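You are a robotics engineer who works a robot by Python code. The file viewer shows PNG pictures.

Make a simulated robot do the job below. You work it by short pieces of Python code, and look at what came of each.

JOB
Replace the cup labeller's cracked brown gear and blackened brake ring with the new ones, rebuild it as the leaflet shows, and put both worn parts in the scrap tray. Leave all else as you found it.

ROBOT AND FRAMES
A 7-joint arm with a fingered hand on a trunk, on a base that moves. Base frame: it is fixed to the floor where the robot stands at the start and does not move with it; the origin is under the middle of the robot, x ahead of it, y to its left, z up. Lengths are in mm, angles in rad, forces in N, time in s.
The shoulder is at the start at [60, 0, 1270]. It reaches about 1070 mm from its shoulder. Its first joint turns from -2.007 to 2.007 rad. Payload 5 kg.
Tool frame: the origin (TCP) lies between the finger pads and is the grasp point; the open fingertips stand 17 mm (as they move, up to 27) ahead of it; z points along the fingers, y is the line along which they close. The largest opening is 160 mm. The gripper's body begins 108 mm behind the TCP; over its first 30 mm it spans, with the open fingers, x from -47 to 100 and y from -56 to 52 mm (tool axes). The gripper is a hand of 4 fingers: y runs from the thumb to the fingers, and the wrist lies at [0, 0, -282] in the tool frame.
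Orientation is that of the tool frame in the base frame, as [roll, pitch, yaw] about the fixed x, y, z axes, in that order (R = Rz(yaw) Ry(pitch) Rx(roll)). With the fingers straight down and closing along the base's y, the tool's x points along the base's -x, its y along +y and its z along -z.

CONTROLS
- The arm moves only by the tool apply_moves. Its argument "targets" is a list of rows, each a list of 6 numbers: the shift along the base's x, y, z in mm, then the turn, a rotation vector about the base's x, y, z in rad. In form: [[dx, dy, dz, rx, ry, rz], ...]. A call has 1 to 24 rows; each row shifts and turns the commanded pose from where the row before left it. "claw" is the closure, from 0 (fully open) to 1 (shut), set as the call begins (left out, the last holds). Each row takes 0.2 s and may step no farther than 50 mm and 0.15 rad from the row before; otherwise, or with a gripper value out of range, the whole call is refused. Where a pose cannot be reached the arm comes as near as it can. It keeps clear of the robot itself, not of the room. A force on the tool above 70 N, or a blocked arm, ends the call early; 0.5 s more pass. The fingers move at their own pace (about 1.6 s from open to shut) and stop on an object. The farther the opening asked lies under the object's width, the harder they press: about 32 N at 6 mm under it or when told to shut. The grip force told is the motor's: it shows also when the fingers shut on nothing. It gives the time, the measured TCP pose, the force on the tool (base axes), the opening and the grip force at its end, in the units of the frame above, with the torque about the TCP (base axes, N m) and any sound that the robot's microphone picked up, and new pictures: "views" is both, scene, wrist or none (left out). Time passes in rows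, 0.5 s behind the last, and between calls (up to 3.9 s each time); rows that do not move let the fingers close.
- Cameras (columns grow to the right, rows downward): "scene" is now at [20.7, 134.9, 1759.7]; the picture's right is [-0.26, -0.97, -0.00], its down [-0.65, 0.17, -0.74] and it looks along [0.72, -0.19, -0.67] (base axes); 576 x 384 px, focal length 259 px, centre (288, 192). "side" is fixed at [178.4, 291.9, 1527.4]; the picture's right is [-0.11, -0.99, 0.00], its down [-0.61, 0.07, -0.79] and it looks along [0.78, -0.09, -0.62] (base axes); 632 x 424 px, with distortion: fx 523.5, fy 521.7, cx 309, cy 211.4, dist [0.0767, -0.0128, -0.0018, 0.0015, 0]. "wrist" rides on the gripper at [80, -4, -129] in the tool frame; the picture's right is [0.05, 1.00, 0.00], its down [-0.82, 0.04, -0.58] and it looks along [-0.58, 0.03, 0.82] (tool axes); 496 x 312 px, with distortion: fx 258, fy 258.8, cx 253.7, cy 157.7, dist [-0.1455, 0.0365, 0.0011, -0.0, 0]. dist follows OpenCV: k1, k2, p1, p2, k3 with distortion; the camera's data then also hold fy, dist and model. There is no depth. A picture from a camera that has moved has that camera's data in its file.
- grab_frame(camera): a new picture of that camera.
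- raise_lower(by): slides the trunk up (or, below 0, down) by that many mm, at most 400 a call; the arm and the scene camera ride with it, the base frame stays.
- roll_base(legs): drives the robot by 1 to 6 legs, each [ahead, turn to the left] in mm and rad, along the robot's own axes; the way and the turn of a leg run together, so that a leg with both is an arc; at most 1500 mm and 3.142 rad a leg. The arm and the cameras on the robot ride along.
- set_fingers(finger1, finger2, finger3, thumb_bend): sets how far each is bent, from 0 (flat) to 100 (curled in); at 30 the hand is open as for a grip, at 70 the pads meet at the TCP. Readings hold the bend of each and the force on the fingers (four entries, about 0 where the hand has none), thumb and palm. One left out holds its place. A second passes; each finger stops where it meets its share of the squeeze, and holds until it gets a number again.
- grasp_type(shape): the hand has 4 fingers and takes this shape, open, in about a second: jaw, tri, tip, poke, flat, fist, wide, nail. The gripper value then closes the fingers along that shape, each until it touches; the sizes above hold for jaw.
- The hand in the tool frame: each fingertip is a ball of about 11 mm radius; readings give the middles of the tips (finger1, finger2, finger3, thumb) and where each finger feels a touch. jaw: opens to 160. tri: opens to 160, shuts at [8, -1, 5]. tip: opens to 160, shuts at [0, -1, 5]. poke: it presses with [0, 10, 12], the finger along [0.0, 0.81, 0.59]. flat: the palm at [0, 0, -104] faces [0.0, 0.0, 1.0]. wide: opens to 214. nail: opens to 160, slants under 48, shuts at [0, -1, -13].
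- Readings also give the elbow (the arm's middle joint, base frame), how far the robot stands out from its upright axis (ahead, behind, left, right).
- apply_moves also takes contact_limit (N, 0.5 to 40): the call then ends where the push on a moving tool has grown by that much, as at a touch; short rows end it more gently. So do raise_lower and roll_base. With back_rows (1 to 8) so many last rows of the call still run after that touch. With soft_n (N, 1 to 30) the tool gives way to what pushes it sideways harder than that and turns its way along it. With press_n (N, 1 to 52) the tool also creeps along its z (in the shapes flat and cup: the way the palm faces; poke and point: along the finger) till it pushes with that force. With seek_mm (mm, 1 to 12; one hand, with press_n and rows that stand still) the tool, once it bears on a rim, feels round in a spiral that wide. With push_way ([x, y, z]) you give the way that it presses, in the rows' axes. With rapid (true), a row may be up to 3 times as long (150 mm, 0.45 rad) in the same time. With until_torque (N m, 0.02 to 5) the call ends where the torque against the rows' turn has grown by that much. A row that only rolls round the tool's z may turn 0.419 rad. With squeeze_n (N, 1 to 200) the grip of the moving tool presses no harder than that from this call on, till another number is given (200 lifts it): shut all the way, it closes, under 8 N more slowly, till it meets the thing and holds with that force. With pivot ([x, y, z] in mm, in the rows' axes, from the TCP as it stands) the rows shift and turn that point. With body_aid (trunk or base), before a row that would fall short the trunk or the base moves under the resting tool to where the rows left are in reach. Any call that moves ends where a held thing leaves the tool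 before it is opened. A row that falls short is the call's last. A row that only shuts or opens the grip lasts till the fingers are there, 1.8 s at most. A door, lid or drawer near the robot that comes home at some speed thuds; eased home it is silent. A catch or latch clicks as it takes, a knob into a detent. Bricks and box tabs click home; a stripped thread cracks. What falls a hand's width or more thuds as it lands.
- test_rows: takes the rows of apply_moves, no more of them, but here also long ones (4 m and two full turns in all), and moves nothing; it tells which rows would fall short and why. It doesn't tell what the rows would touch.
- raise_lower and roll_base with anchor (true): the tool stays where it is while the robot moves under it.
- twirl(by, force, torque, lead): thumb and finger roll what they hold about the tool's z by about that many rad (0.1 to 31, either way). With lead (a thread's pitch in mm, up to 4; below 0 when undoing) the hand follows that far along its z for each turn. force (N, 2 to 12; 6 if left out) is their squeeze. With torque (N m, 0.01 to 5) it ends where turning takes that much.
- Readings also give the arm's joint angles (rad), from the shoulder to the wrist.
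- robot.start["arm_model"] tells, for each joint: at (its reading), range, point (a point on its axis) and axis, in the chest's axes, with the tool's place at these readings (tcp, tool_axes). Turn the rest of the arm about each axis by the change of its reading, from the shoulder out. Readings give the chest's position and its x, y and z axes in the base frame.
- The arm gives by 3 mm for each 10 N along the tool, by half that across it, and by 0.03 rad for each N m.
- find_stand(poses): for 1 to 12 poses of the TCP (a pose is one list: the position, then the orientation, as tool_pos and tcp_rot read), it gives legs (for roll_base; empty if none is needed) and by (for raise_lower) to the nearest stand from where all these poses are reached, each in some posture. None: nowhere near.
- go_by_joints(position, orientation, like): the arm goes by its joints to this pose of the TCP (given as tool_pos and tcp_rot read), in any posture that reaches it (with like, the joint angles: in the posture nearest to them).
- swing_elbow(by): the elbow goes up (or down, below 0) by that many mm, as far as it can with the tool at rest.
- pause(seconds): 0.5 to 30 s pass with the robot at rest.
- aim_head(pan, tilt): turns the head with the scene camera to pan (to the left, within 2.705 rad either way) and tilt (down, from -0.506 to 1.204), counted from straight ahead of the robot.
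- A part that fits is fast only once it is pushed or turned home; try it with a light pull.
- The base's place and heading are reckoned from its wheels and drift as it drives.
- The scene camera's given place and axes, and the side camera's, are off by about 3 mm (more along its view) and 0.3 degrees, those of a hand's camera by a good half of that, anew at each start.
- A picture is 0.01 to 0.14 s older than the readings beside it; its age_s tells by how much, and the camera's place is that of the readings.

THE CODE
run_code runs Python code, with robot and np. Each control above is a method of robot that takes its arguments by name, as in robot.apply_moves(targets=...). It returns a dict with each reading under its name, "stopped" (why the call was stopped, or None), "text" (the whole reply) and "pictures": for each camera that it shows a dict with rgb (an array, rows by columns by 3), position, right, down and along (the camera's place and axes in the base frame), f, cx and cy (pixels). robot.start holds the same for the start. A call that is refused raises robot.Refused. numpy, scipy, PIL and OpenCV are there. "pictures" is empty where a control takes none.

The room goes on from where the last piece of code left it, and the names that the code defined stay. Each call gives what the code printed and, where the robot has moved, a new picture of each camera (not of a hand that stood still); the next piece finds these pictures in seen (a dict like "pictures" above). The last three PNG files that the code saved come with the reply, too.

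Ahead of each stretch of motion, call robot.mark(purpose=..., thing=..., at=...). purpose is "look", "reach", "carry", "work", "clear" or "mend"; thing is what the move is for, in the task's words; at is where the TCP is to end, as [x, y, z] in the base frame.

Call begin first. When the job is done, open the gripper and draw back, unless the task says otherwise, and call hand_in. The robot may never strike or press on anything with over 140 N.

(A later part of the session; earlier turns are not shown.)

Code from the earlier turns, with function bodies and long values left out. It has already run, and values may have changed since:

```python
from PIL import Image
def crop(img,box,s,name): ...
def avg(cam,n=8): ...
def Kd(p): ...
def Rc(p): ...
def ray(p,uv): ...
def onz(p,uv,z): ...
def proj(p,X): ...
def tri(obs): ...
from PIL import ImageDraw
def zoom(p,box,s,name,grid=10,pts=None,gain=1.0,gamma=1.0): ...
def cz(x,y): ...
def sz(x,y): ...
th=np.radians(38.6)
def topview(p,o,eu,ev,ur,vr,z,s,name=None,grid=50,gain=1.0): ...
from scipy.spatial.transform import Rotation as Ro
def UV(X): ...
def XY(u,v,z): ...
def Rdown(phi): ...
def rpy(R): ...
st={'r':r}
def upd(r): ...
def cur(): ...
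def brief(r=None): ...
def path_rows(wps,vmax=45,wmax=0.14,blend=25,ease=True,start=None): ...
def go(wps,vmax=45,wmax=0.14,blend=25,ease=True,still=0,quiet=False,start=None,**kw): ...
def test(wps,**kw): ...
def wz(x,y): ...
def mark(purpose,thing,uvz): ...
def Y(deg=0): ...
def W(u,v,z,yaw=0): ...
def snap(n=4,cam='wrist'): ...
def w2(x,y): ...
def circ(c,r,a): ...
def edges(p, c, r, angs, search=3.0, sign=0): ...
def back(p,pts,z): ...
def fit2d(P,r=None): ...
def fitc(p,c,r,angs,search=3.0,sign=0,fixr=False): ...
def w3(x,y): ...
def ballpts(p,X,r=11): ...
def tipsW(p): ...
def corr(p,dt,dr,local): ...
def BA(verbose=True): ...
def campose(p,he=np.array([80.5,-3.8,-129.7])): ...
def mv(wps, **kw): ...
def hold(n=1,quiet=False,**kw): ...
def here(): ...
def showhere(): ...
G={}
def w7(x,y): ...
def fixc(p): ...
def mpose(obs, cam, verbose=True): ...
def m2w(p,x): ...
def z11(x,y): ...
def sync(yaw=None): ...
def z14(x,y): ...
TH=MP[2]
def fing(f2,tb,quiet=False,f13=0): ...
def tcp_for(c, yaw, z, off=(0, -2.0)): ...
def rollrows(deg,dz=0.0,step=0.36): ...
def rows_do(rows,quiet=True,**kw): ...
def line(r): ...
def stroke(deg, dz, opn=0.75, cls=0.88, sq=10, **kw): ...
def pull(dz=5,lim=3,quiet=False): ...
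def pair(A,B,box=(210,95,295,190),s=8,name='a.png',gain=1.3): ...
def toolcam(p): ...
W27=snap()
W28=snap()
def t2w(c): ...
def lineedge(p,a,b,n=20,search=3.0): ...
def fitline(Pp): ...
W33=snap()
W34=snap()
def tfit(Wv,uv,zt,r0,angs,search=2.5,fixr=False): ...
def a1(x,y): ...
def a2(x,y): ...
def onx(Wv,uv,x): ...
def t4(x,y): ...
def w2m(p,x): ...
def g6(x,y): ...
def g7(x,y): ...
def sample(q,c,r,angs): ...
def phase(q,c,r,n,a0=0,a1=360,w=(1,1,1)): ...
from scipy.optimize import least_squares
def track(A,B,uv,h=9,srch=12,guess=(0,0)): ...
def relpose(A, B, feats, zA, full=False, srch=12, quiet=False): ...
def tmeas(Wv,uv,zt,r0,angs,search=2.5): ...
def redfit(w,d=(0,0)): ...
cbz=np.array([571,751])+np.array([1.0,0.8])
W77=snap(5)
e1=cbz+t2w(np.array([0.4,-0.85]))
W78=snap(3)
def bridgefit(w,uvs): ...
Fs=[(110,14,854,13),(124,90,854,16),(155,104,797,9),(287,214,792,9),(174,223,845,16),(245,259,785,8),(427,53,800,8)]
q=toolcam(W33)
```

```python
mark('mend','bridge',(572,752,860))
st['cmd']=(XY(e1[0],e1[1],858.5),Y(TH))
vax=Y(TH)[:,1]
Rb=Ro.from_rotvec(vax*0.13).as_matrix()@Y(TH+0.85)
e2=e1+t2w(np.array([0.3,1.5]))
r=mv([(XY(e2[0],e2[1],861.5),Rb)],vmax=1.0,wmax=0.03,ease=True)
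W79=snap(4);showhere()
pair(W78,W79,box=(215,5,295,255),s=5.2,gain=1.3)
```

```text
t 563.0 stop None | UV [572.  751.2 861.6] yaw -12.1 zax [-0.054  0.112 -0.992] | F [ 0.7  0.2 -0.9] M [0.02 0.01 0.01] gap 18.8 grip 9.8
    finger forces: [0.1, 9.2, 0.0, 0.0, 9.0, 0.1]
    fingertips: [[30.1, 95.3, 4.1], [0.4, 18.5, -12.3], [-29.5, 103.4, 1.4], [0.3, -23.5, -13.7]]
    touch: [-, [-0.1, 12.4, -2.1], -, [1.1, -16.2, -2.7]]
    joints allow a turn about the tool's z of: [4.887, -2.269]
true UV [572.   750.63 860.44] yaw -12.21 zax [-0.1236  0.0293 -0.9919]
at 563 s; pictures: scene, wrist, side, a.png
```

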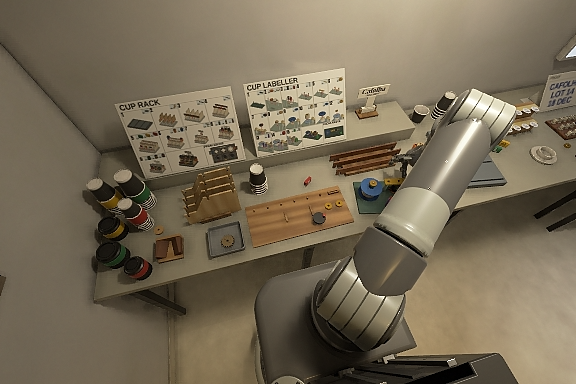

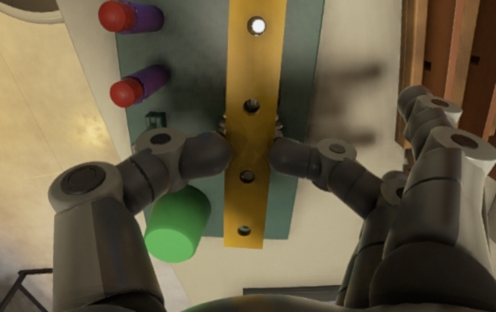

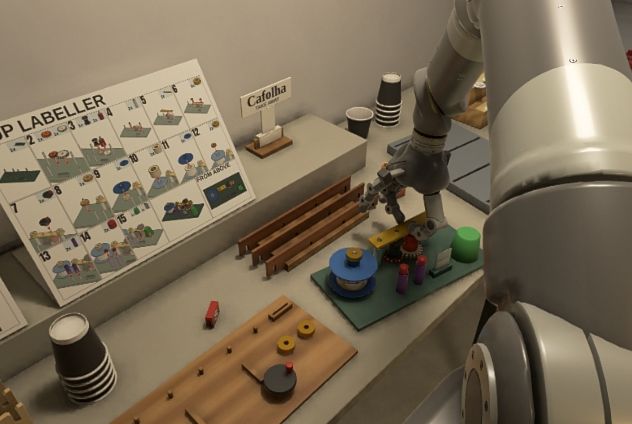

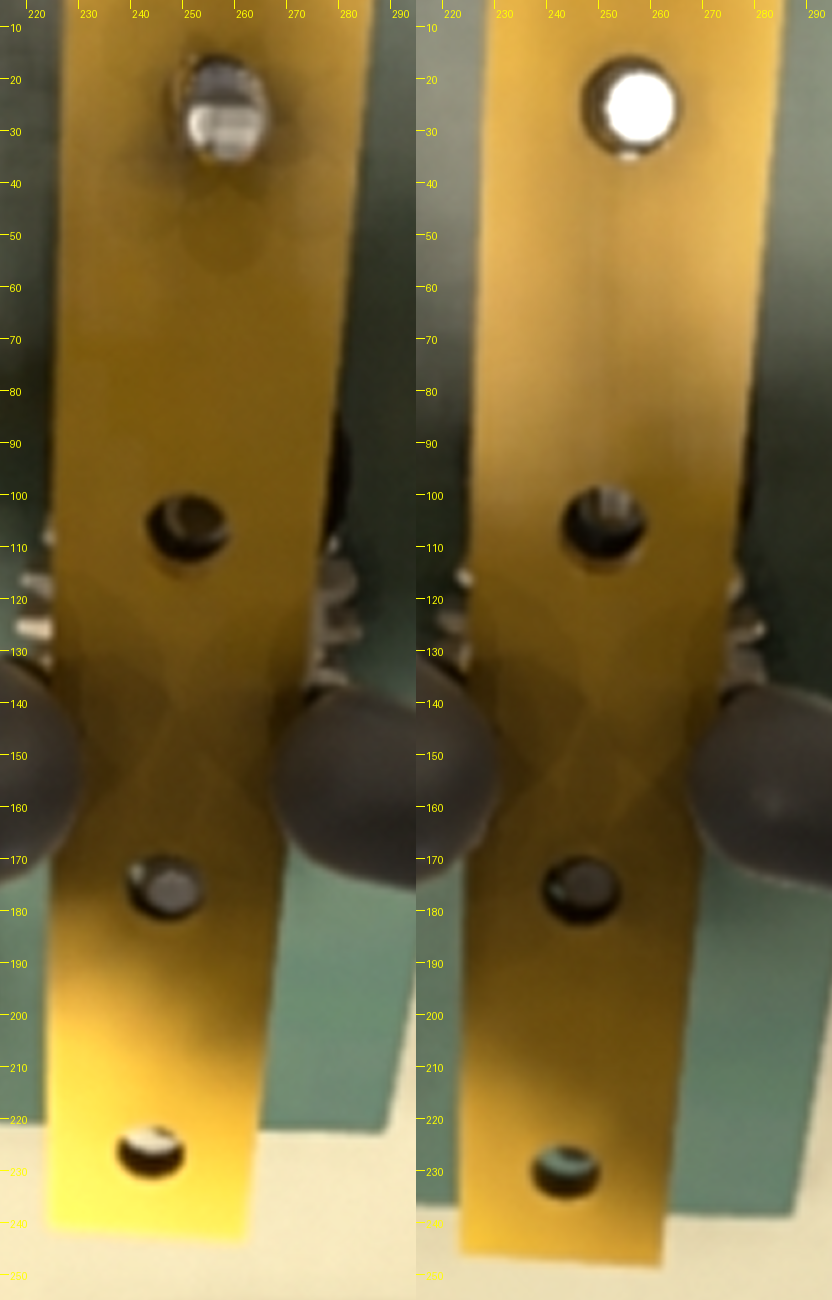

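```python
bridgefit(W79,[(256.2,25.3),(250.9,107),(246.7,176),(243.7,230.4),(223,246),(262.3,248.3)])
zoom(W79,(215,205,275,255),16,'a.png',gain=1.5)
S79=snap(6,'side')
zoom(S79,(350,190,460,270),10,'b.png',gain=1.5)
Fs3=[(105,17,854,13),(120,96.5,854,16),(154,109,797,9),(289.7,220.6,792,9),(174.4,231.6,845,16),(246.6,265,785,8),(436.6,56,800,8)]
def relpose2(A,B,feats,zA,srch=12):
    q=toolcam(A);X=[];U=[]
    for u,v,z,h in feats:
        m,s=track(A,B,(u,v),h,srch)
        if s>0.7: X.append(onz(q,(u,v),z-zA));U.append(m)
    X=np.array(X);U=np.array(U)
    def f(x):
        R=Ro.from_rotvec(XY(*x[3:6])*1e-3).as_matrix()
        return (proj(q,X@R.T+XY(*x[:3]))-U).ravel()
    s=least_squares(f,np.zeros(6));print(len(U),'shift',s.x[:3].round(2),'rot',s.x[3:].round(1),'res',np.abs(s.fun).max().round(2))
    R=Ro.from_rotvec(XY(*s.x[3:6])*1e-3).as_matrix()
    return lambda p: UV(R@XY(*p)+XY(*s.x[:3]))
T=relpose2(W78,W79,Fs3,858.2,srch=24)
for p in ([-62.93,-1.5,4.2],[-20.6,-1.0,-9.2],[22.2,-1.1,4.8],[63,-0.8,4.2]): print(T(p).round(2))
print('seen A',UV(onz(toolcam(W79),(258,25.5),T([-62.93,-1.5,4.2])[2])).round(2))
```

```text
centre [-1.64 -3.23  4.11] rot mrad (u,v,z) [   9.7 -204.9  -13.2] [77.6 13.9] res 0.24
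 holes underside [[-61.7, -2.3, -14.5], [-20.88, -2.88, -6.01], [20.05, -3.47, 2.49], [60.87, -4.06, 10.97]]
7 shift [ 0.58 -1.25 -4.03] rot [   8.9 -131.7  -12. ] res 1.11
[-62.37  -2.    -8.13]
[-18.65  -1.92 -15.86]
[21.94 -2.67  3.64]
[62.47 -2.88  8.4 ]
seen A [-62.91  -1.42  -8.13]
at 563 s; pictures: a.png, b.png
```

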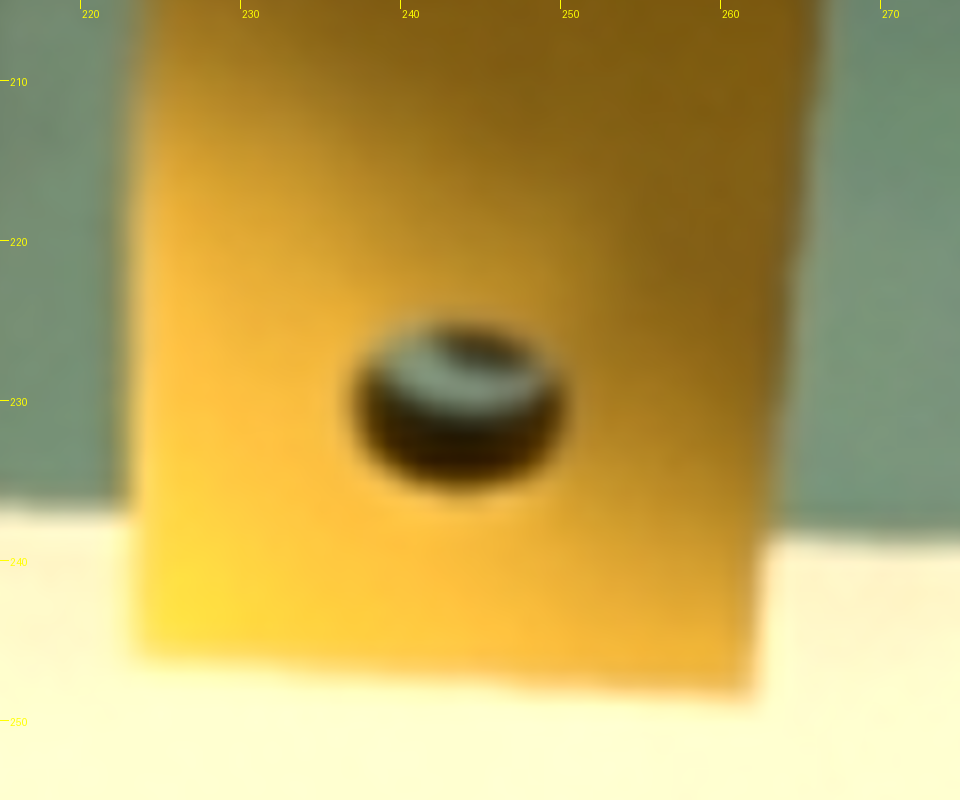

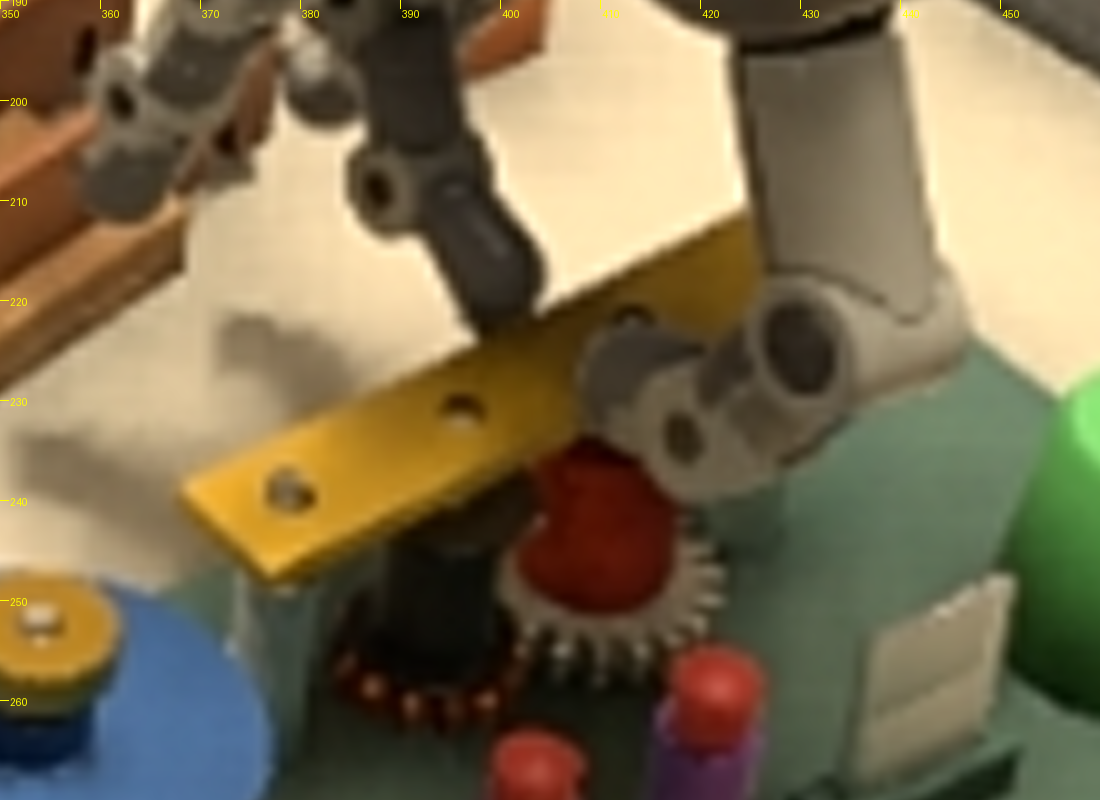

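```python
e3=e2+t2w(np.array([-0.6,1.3]))
r=mv([(XY(e3[0],e3[1],861.5),Rb),(XY(e3[0],e3[1],858.5),Rb)],vmax=1.0,ease=False,blend=0)
W80=snap(4);showhere()
pair(W79,W80,box=(215,5,295,255),s=5.2,gain=1.3)
zoom(W80,(215,205,275,255),16,'b.png',gain=1.5)
```

```text
t 564.2 stop None | UV [573.4 753.7 858.2] yaw -12.1 zax [-0.054  0.112 -0.992] | F [ 0.8 -0.5 -0.6] M [ 0.01 -0.05  0.06] gap 18.8 grip 10.1
    finger forces: [0.0, 8.7, 0.0, 0.1, 9.1, 0.0]
    fingertips: [[30.1, 95.3, 4.1], [0.4, 18.5, -12.3], [-29.5, 103.4, 1.4], [0.3, -23.5, -13.7]]
    touch: [-, [-0.3, 11.9, -2.0], -, [1.1, -15.7, -1.8]]
    joints allow a turn about the tool's z of: [4.887, -2.269]
true UV [573.64 751.93 857.83] yaw -12.25 zax [-0.1239  0.0285 -0.9919]
at 564 s; pictures: scene, wrist, side, a.png, b.png
```

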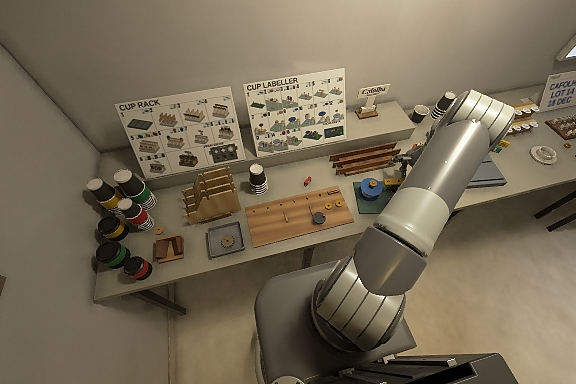

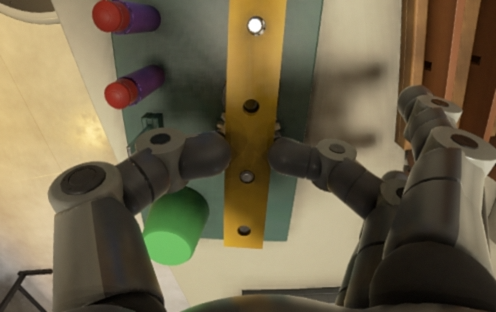

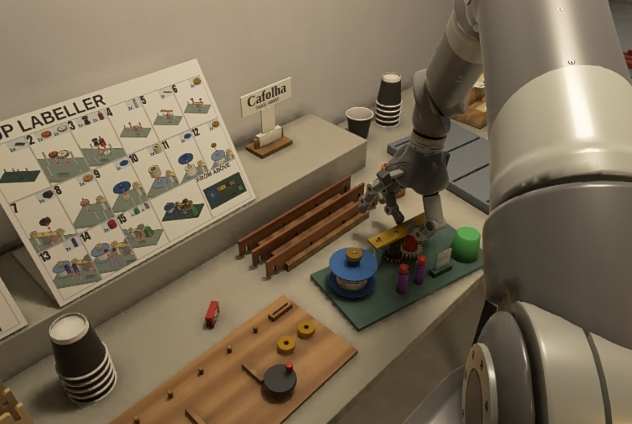

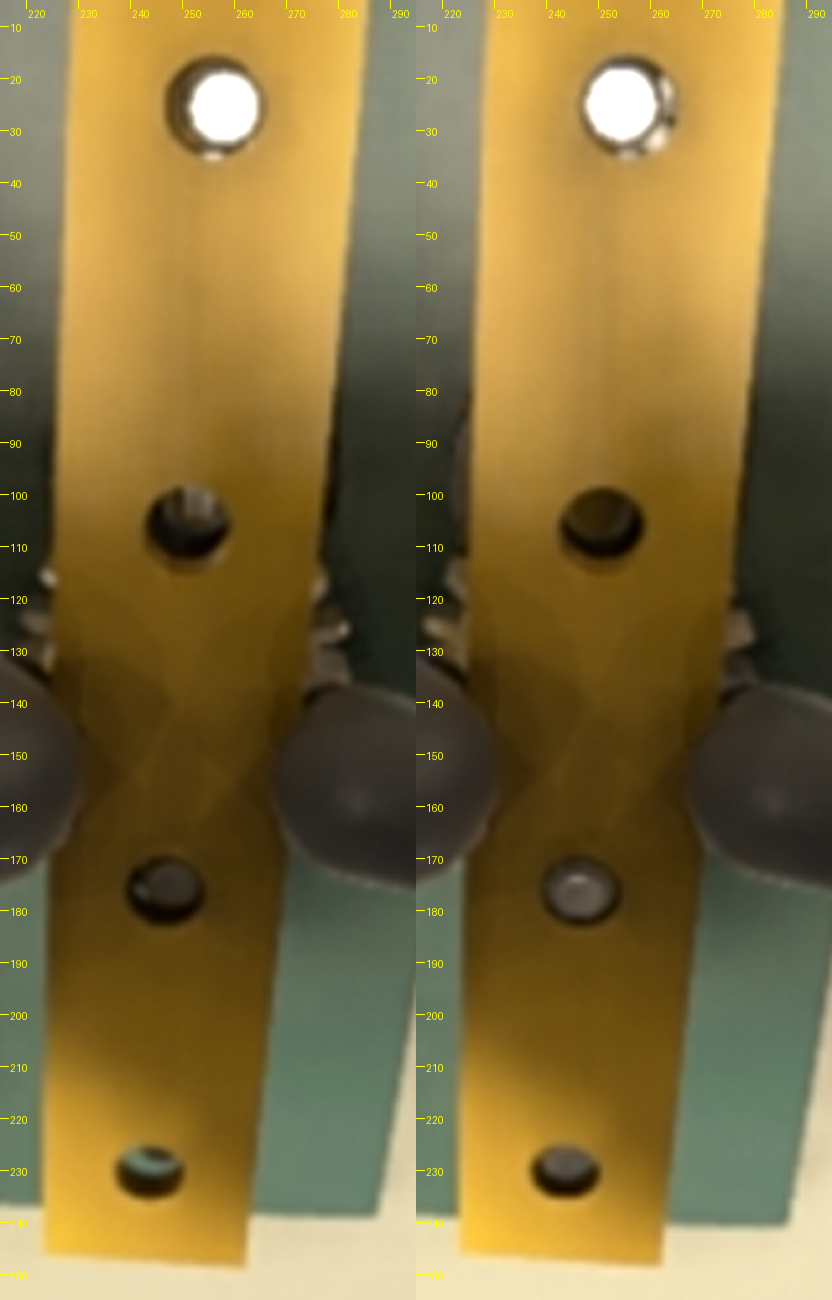

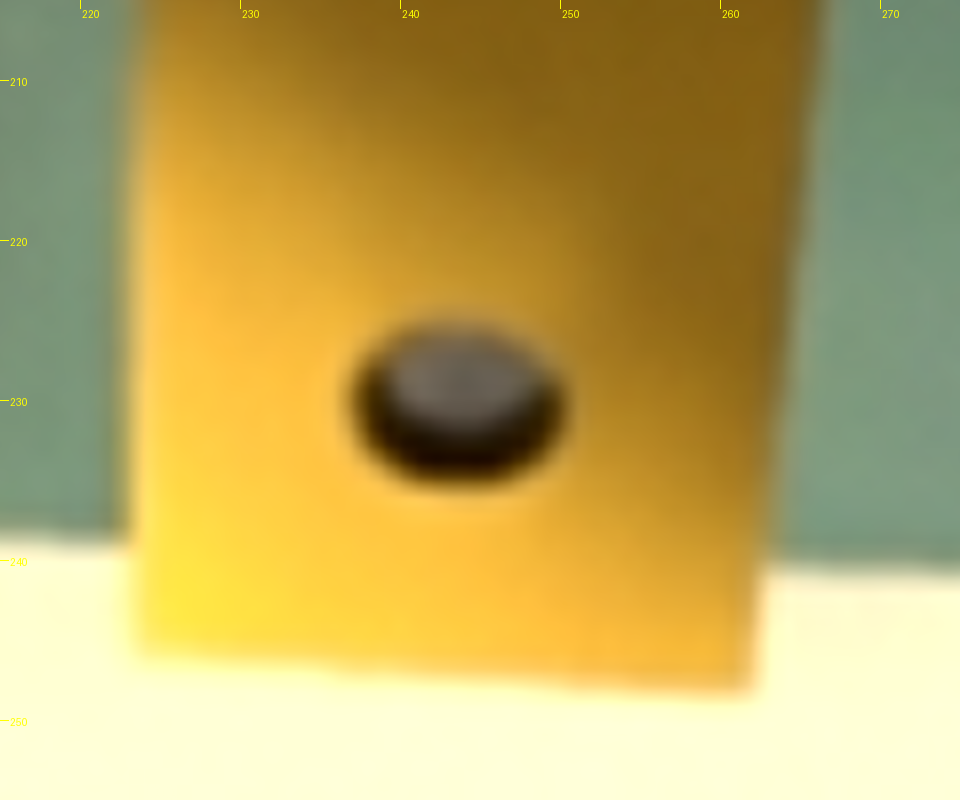

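```python
mark('carry','bridge',(572,752,842.5))
e4=e3+t2w(np.array([0,-0.3]))
r=mv([(XY(e4[0],e4[1],840.5),Rb)],vmax=2.5,contact_limit=5,ease=True)
W81=snap(4);showhere()
pair(W33,W81,box=(215,5,295,265),s=5.0,gain=1.3)
```

```text
t 566.3 stop stopped in row 8: the force on the tool changed by as much as was asked; the commanded pose now lies on the row's line, as far along as the tool got | UV [573.7 752.  845.6] yaw -12.1 zax [-0.054  0.112 -0.992] | F [ 0.5  0.5 -0.5] M [ 0.02 -0.01  0.02] gap 18.1 grip 9.8
    finger forces: [0.0, 8.2, 0.0, 0.0, 8.0, 0.1]
    fingertips: [[30.1, 95.3, 4.1], [-0.4, 17.4, -11.4], [-29.5, 103.4, 1.4], [0.3, -23.5, -13.7]]
    touch: [-, [0.9, 11.5, -2.4], -, [-1.7, -16.3, -2.0]]
    joints allow a turn about the tool's z of: [4.712, -2.269]
    stopped in row 8: the force on the tool changed by as much as was asked; the commanded pose now lies on the row's line, as far along as the tool got
true UV [573.23 752.51 845.5 ] yaw -12.29 zax [-0.1224  0.0306 -0.992 ]
at 566 s; pictures: scene, wrist, side, a.png
```

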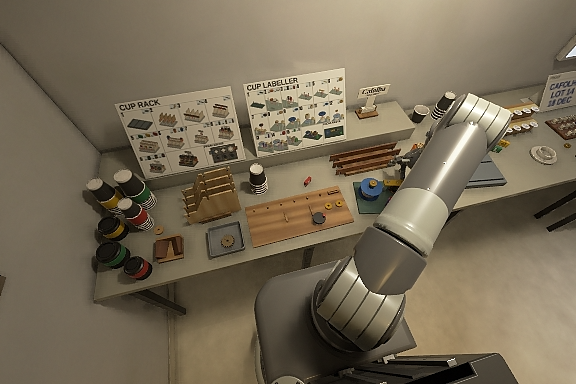

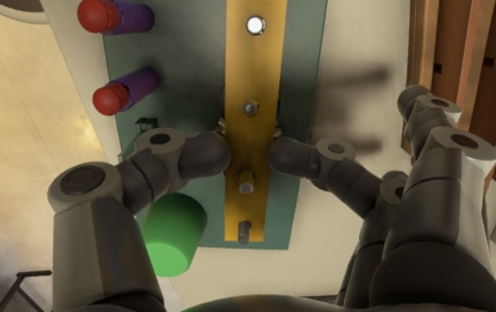

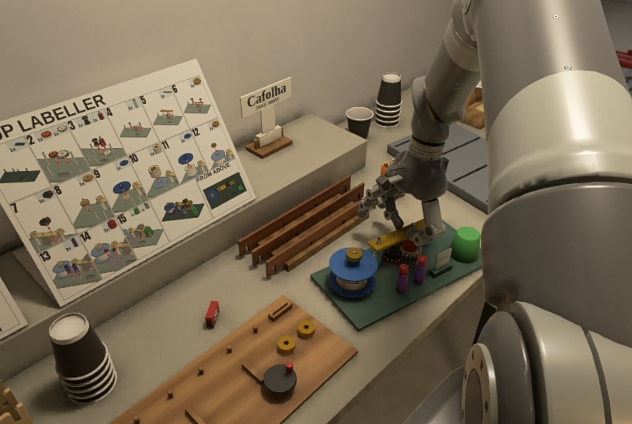

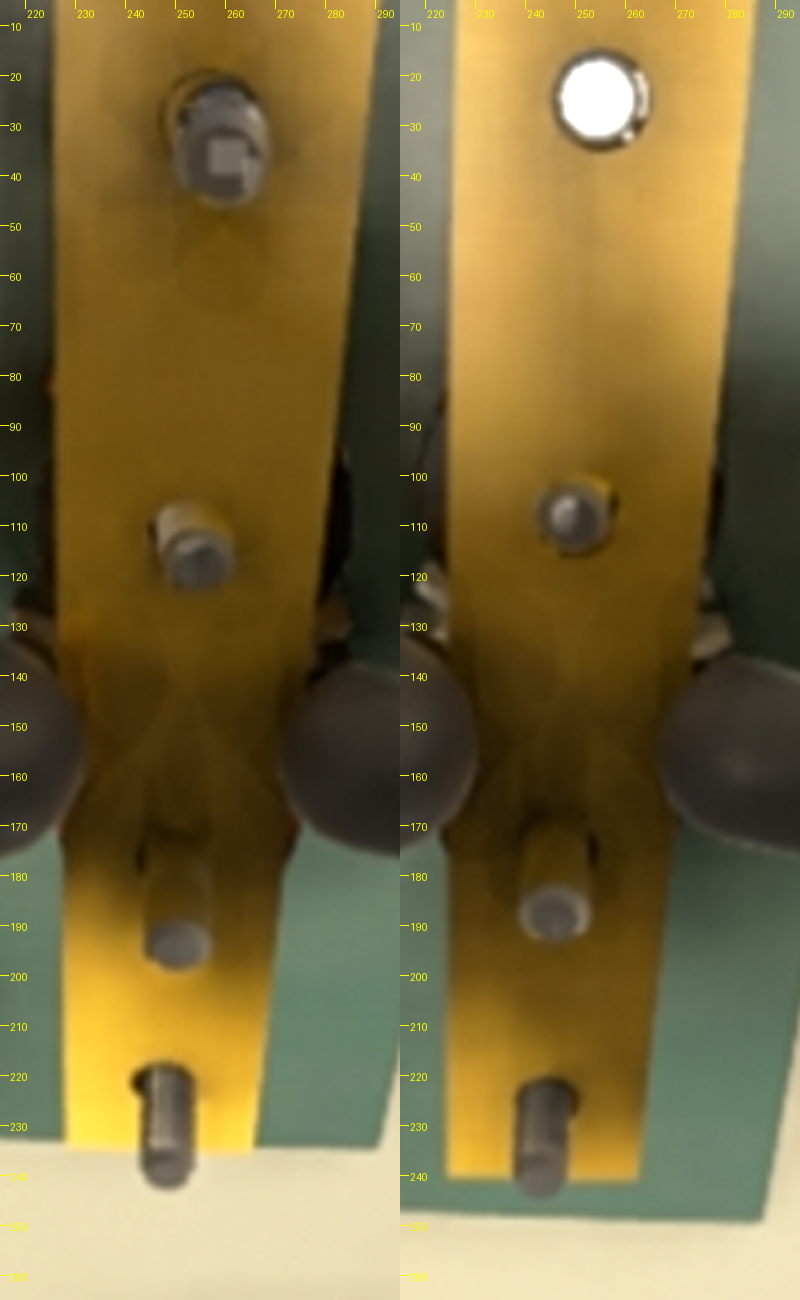

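```python
st['cmd']=(XY(e4[0],e4[1],845.5),Rb)
r=mv([(XY(e4[0],e4[1]-0.3,841.5),Rb)],vmax=1.3,contact_limit=5,ease=False)
W82=snap(4);showhere()
pair(W81,W82,box=(215,5,295,265),s=5.0,gain=1.3)
```

```text
t 568.0 stop stopped in row 4: the force on the tool changed by as much as was asked; the commanded pose now lies on the row's line, as far along as the tool got | UV [572.9 753.6 845.4] yaw -12.1 zax [-0.054  0.112 -0.992] | F [-0.4  0.   2.1] M [ 0.02 -0.03 -0.04] gap 18.1 grip 9.9
    finger forces: [0.1, 9.3, 0.0, 0.0, 8.9, 0.0]
    fingertips: [[30.1, 95.3, 4.1], [-0.4, 17.4, -11.4], [-29.5, 103.4, 1.4], [0.3, -23.5, -13.7]]
    touch: [-, [0.1, 13.5, -1.9], -, [-2.7, -16.2, -2.0]]
    joints allow a turn about the tool's z of: [4.712, -2.269]
    stopped in row 4: the force on the tool changed by as much as was asked; the commanded pose now lies on the row's line, as far along as the tool got
true UV [573.79 754.41 844.03] yaw -12.23 zax [-0.122   0.0299 -0.9921]
at 568 s; pictures: scene, wrist, side, a.png
```

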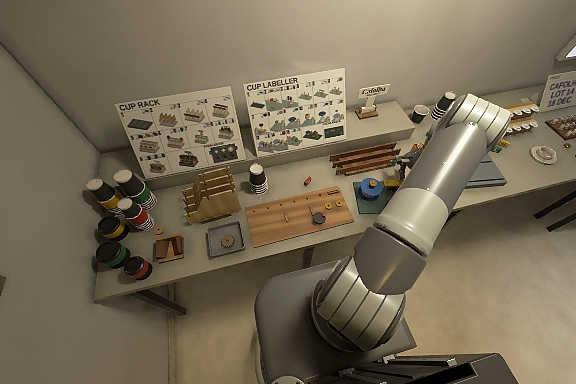

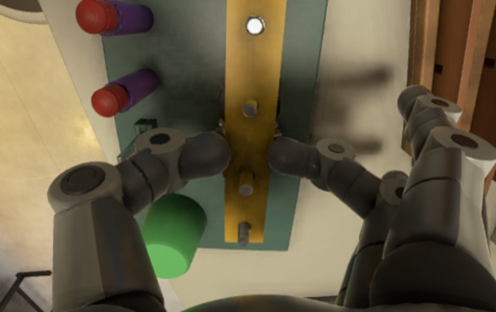

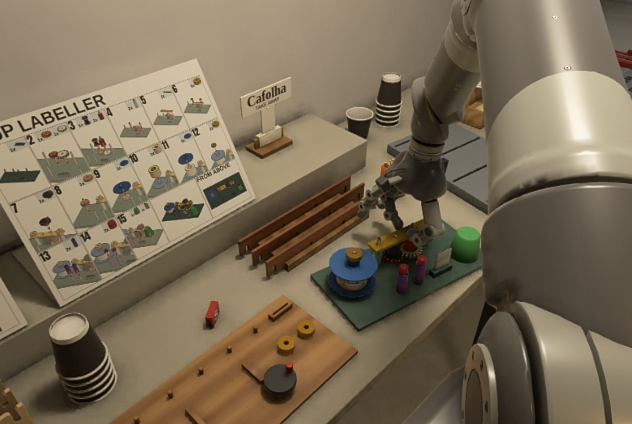

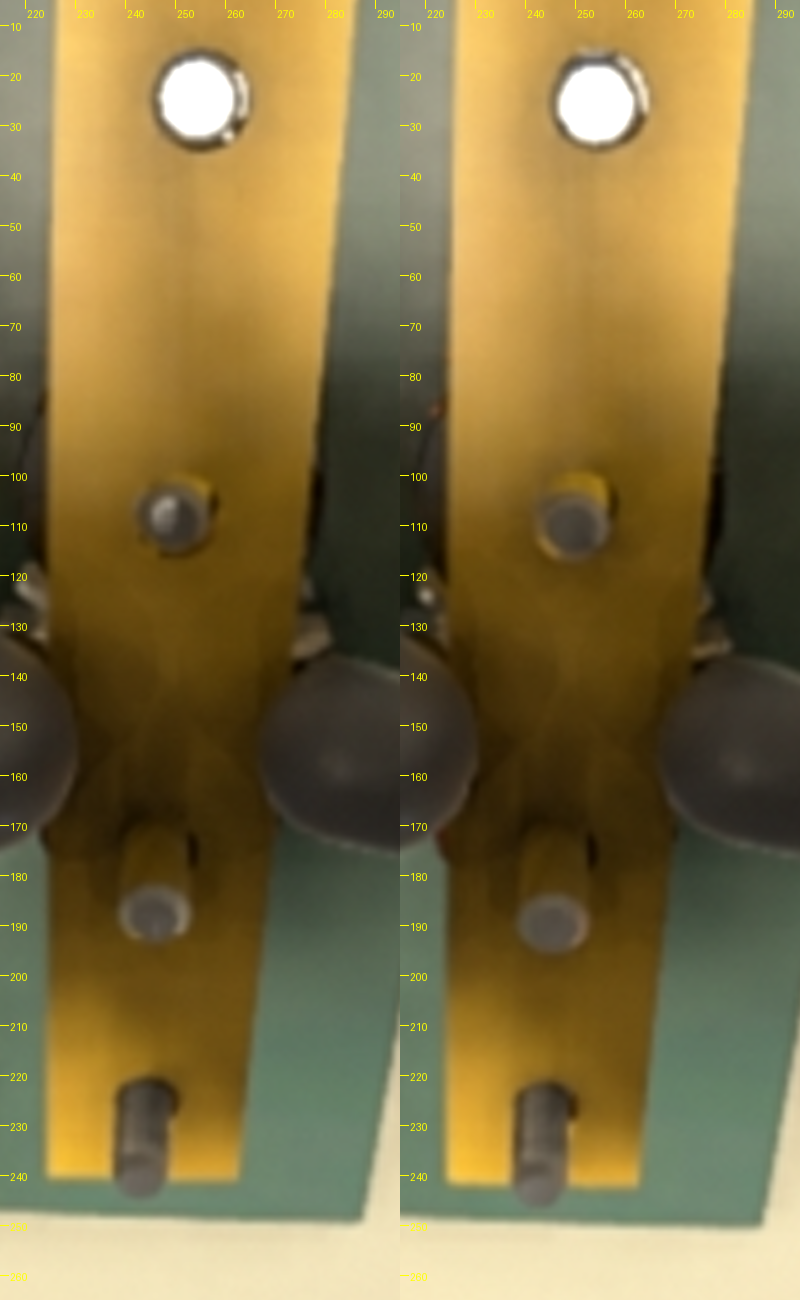

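```python
st['cmd']=(XY(e4[0],e4[1],844.5),Rb)
mark('clear','bridge',(572,752,900))
r=hold(2,claw=0.74)
W83=snap(3)
S83=snap(12,'side')
zoom(S83,(0,55,260,310),5.5,'a.png',gain=1.15,grid=0)
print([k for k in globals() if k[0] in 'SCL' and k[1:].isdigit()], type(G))
```

```text
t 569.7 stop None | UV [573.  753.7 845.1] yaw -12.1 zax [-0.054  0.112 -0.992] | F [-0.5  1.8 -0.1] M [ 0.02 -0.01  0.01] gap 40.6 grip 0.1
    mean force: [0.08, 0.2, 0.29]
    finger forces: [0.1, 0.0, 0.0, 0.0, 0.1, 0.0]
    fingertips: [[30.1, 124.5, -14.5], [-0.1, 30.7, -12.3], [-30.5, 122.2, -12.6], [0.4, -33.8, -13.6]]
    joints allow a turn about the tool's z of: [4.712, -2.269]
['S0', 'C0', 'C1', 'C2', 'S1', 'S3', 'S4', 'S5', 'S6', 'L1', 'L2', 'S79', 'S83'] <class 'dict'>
at 570 s; pictures: scene, wrist, side, a.png
```

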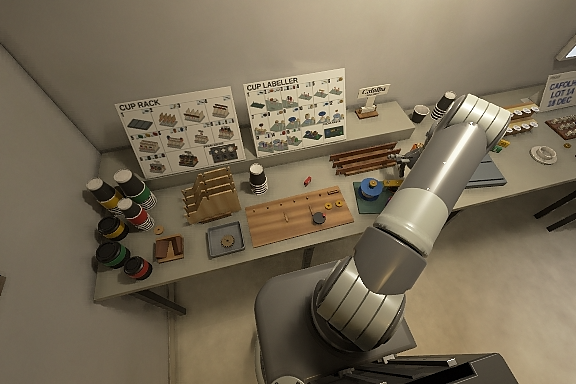

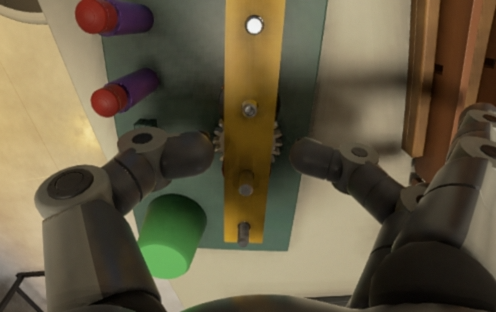

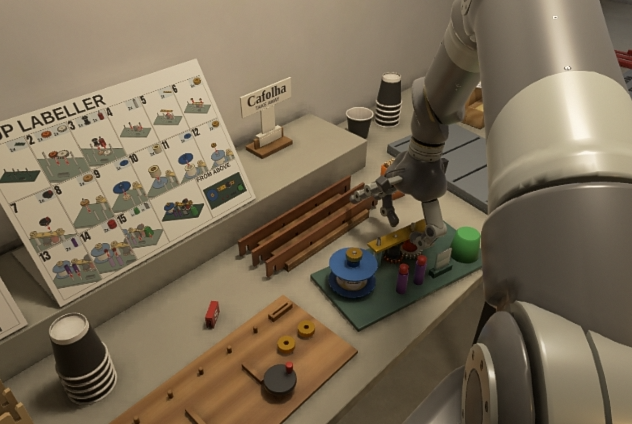

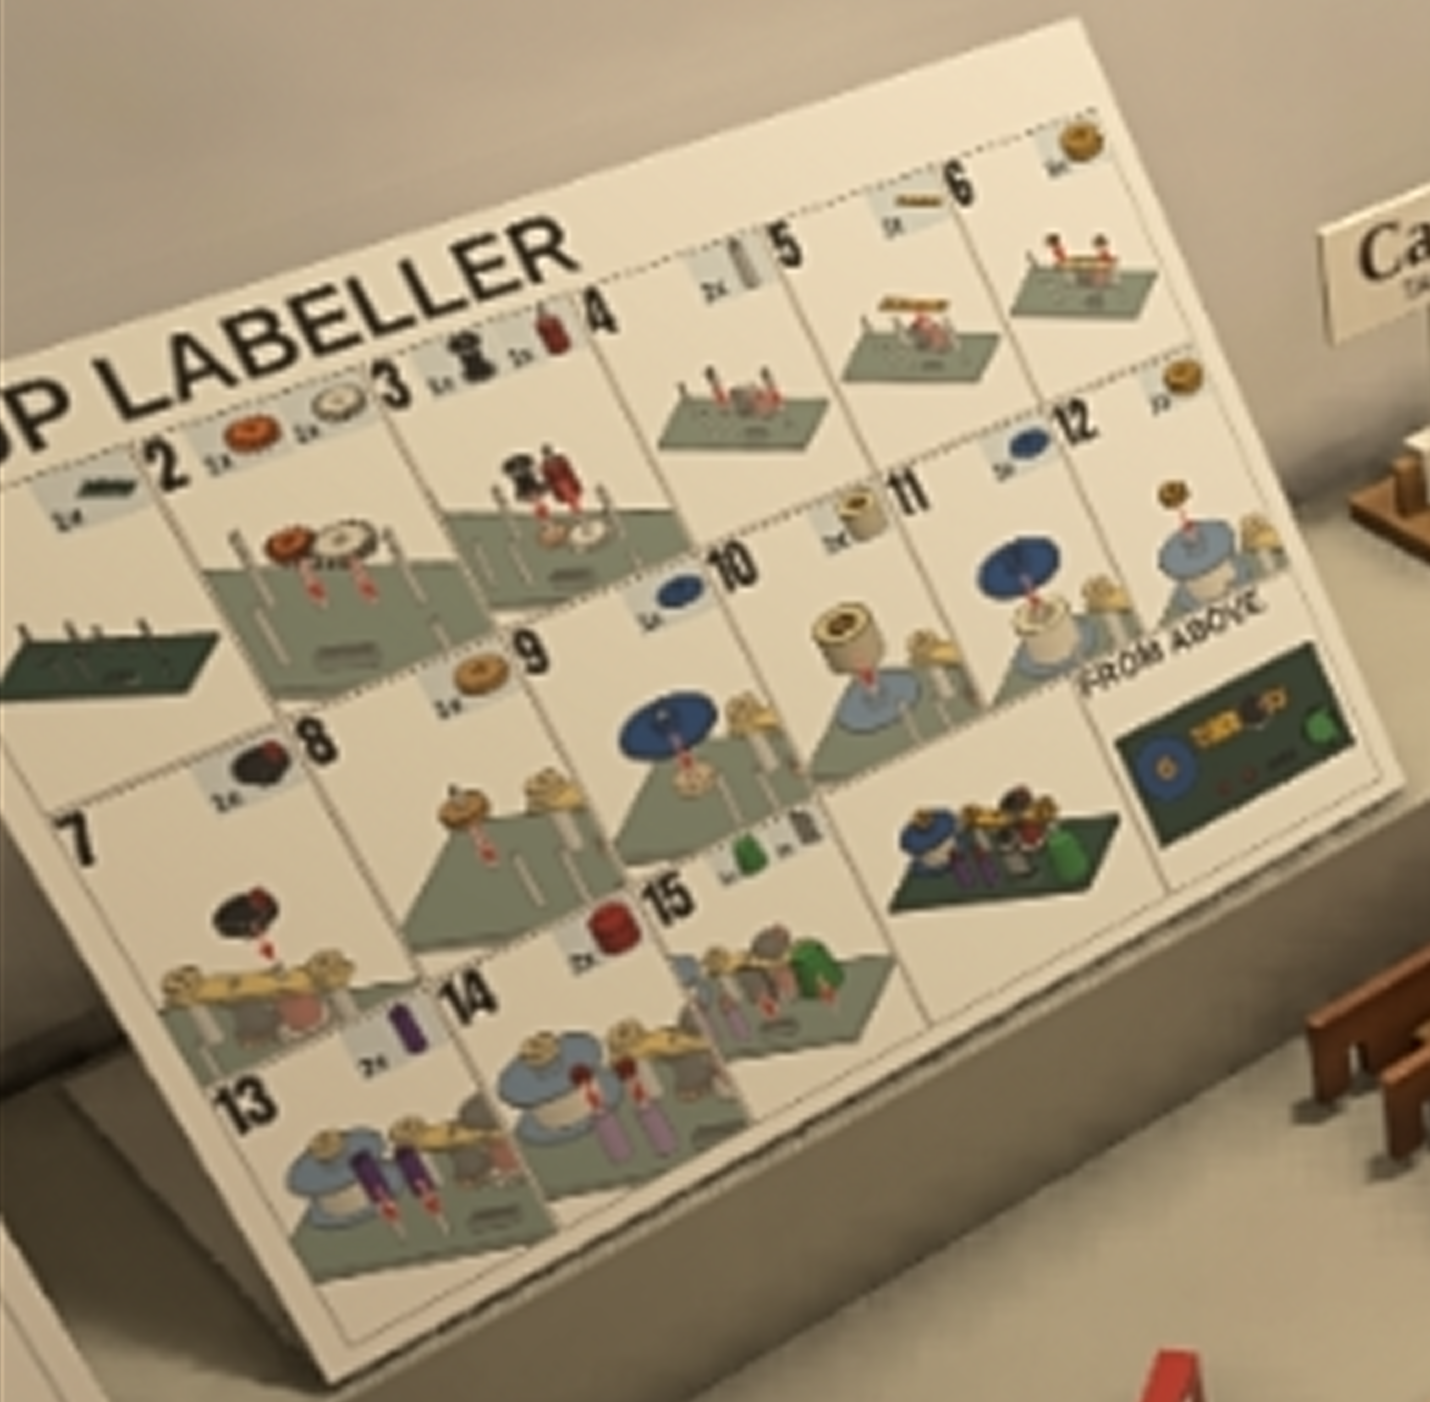

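```python
for n in range(8,33):
    w=globals()['W%d'%n]
    p,R=campose(w);print(n,UV(p).round(1),round(float(np.degrees(np.arctan2(R[1,1],R[0,1])-th)),1),w['tips'][[1,3]].tolist() if 'tips' in w else None)
ns=list(range(20,32))
ims=[zoom(globals()['W%d'%n],(180,80,330,210),2.6,None,grid=20,gain=1.2) for n in ns]
im=Image.new('RGB',(ims[0].width*4,ims[0].height*3))
for i,a in enumerate(ims):
    ImageDraw.Draw(a).text((150,30),str(ns[i]),fill=(0,255,255));im.paste(a,((i%4)*a.width,(i//4)*a.height))
im.save('b.png')
```

```text
8 [506.6 744.4 859.2] -0.3 [[0.2, 31.9, 6.2], [0.1, -34.5, 4.3]]
9 [507.3 740.8 866.5] -0.9 [[-0.1, 38.9, 7.1], [-0.2, -39.7, 4.3]]
10 [512.8 729.2 863. ] -171.8 [[0.0, 61.2, 6.7], [-0.4, -63.2, 5.1]]
11 [441.3 760.1 911.1] -13.4 [[-0.7, 33.3, 7.6], [0.6, -34.3, 3.6]]
12 [441.2 767.9 866.9] -13.6 [[-0.2, 21.6, 5.7], [0.9, -25.3, 2.5]]
13 [445.1 757.7 872.9] -5.0 [[-0.4, 23.8, 6.8], [-0.3, -12.5, -1.0]]
14 [505.7 761.4 896. ] -12.7 [[-0.4, 33.3, 6.6], [-0.2, -34.5, 4.0]]
15 [507.8 766.4 867.8] -57.7 [[0.5, 24.2, 7.4], [-0.4, -25.7, 6.2]]
16 [510.  761.4 896.9] -33.2 [[-0.8, 27.0, -13.3], [0.5, -31.7, -14.3]]
17 [511.3 765.7 846.9] -63.0 [[-0.3, 30.5, -12.0], [0.7, -32.2, -14.6]]
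18 [512.  764.6 846. ] -62.9 [[0.2, 20.7, -13.2], [0.1, -25.8, -13.0]]
19 [511.  765.3 848.5] 35.2 [[0.2, 22.7, -13.6], [0.3, -24.8, -14.4]]
20 [510.7 767.2 848.4] 35.4 [[-0.6, 21.2, -12.7], [0.1, -25.8, -14.7]]
21 [510.2 766.8 849.6] 35.6 [[-0.6, 21.2, -12.7], [0.1, -25.8, -14.7]]
22 [509.3 765.8 851.5] 35.6 [[-0.7, 20.8, -12.4], [0.5, -25.9, -15.7]]
23 [508.9 765.3 853.4] 35.7 [[0.2, 20.7, -12.5], [-0.3, -26.5, -15.2]]
24 [510.3 764.7 873.6] -12.7 [[0.0, 21.2, -11.5], [0.3, -24.8, -13.2]]
25 [250.6 741.4 799.2] -0.2 [[0.0, 21.2, -11.5], [-0.3, -26.1, -13.5]]
26 [251.6 740.8 799. ] -0.2 [[0.0, 21.2, -11.5], [-0.3, -26.1, -13.5]]
27 [249.3 742.1 787.5] -0.1 [[0.0, 21.2, -11.5], [0.4, -25.5, -13.7]]
28 [250.1 740.8 787.9] -0.2 [[0.2, 31.1, -12.0], [0.3, -34.3, -13.7]]
29 [632.9 734.8 878.6] -69.9 [[0.2, 31.1, -12.0], [0.3, -34.3, -13.7]]
30 [296.2 741.3 798.6] 0.2 [[-0.2, 22.7, -11.7], [-0.7, -25.1, -13.9]]
31 [295.9 741.1 786.5] 0.2 [[-0.1, 34.1, -11.3], [0.0, -33.4, -13.9]]
32 [569.9 749.9 874.2] -12.9 [[-0.3, 32.9, -12.5], [0.0, -33.4, -13.9]]
at 570 s; pictures: b.png
```

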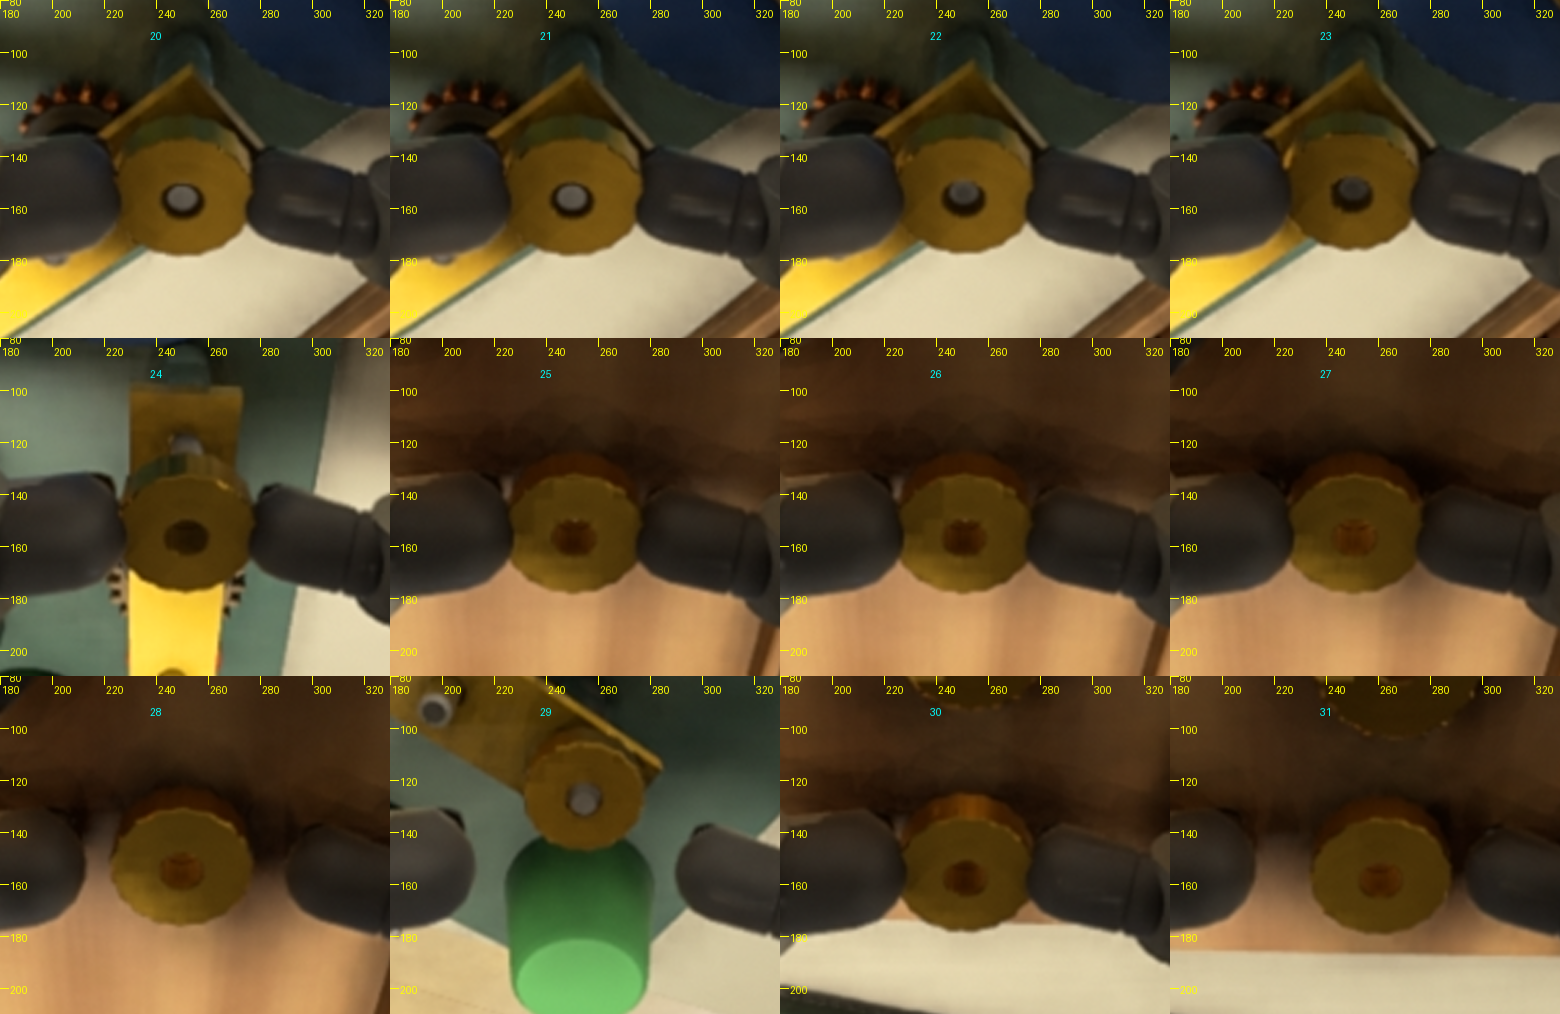

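```python
mark('reach','nut',(249,747,787))
r=mv([(XY(e4[0],e4[1],875),Rb),W(560,752,905,TH),W(380,748,905,-5),W(249,747,870,0),W(249,747,803,0)],vmax=42,blend=25)
showhere()
W84=snap(4)
NA=np.r_[np.arange(-80,81,5),np.arange(100,131,5),np.arange(230,261,5)]
c,r_,res=tfit(W28,(249.5,154),12,15,NA);print('ref',c.round(2),round(r_,2))
c,r_,res=tfit(W27,(250,155.5),12,15,np.r_[np.arange(-60,61,5),np.arange(130,231,5)]);print('ref',c.round(2),round(r_,2))
pair(W28,W84,box=(190,80,330,210),s=5.5,gain=1.3)
```

```text
t 572.6 stop None | UV [249.  745.8 802.8] yaw -0.1 zax [-0.002  0.001 -1.   ] | F [0.3 0.  0.3] M [-0.02 -0.01 -0.01] gap 40.6 grip 0.1
    finger forces: [0.0, 0.1, 0.1, 0.1, 0.0, 0.1]
    fingertips: [[30.1, 124.5, -14.5], [-0.1, 30.7, -12.3], [-29.9, 124.7, -14.2], [-0.1, -33.7, -13.8]]
    joints allow a turn about the tool's z of: [4.712, -3.491]
true UV [249.04 745.81 802.03] yaw -0.07 zax [-0.0046 -0.0011 -1.    ]
ref [ 0.45 -2.68 12.  ] 15.22
ref [ 1.98 -1.91 12.  ] 15.31
at 573 s; pictures: scene, wrist, side, a.png
```

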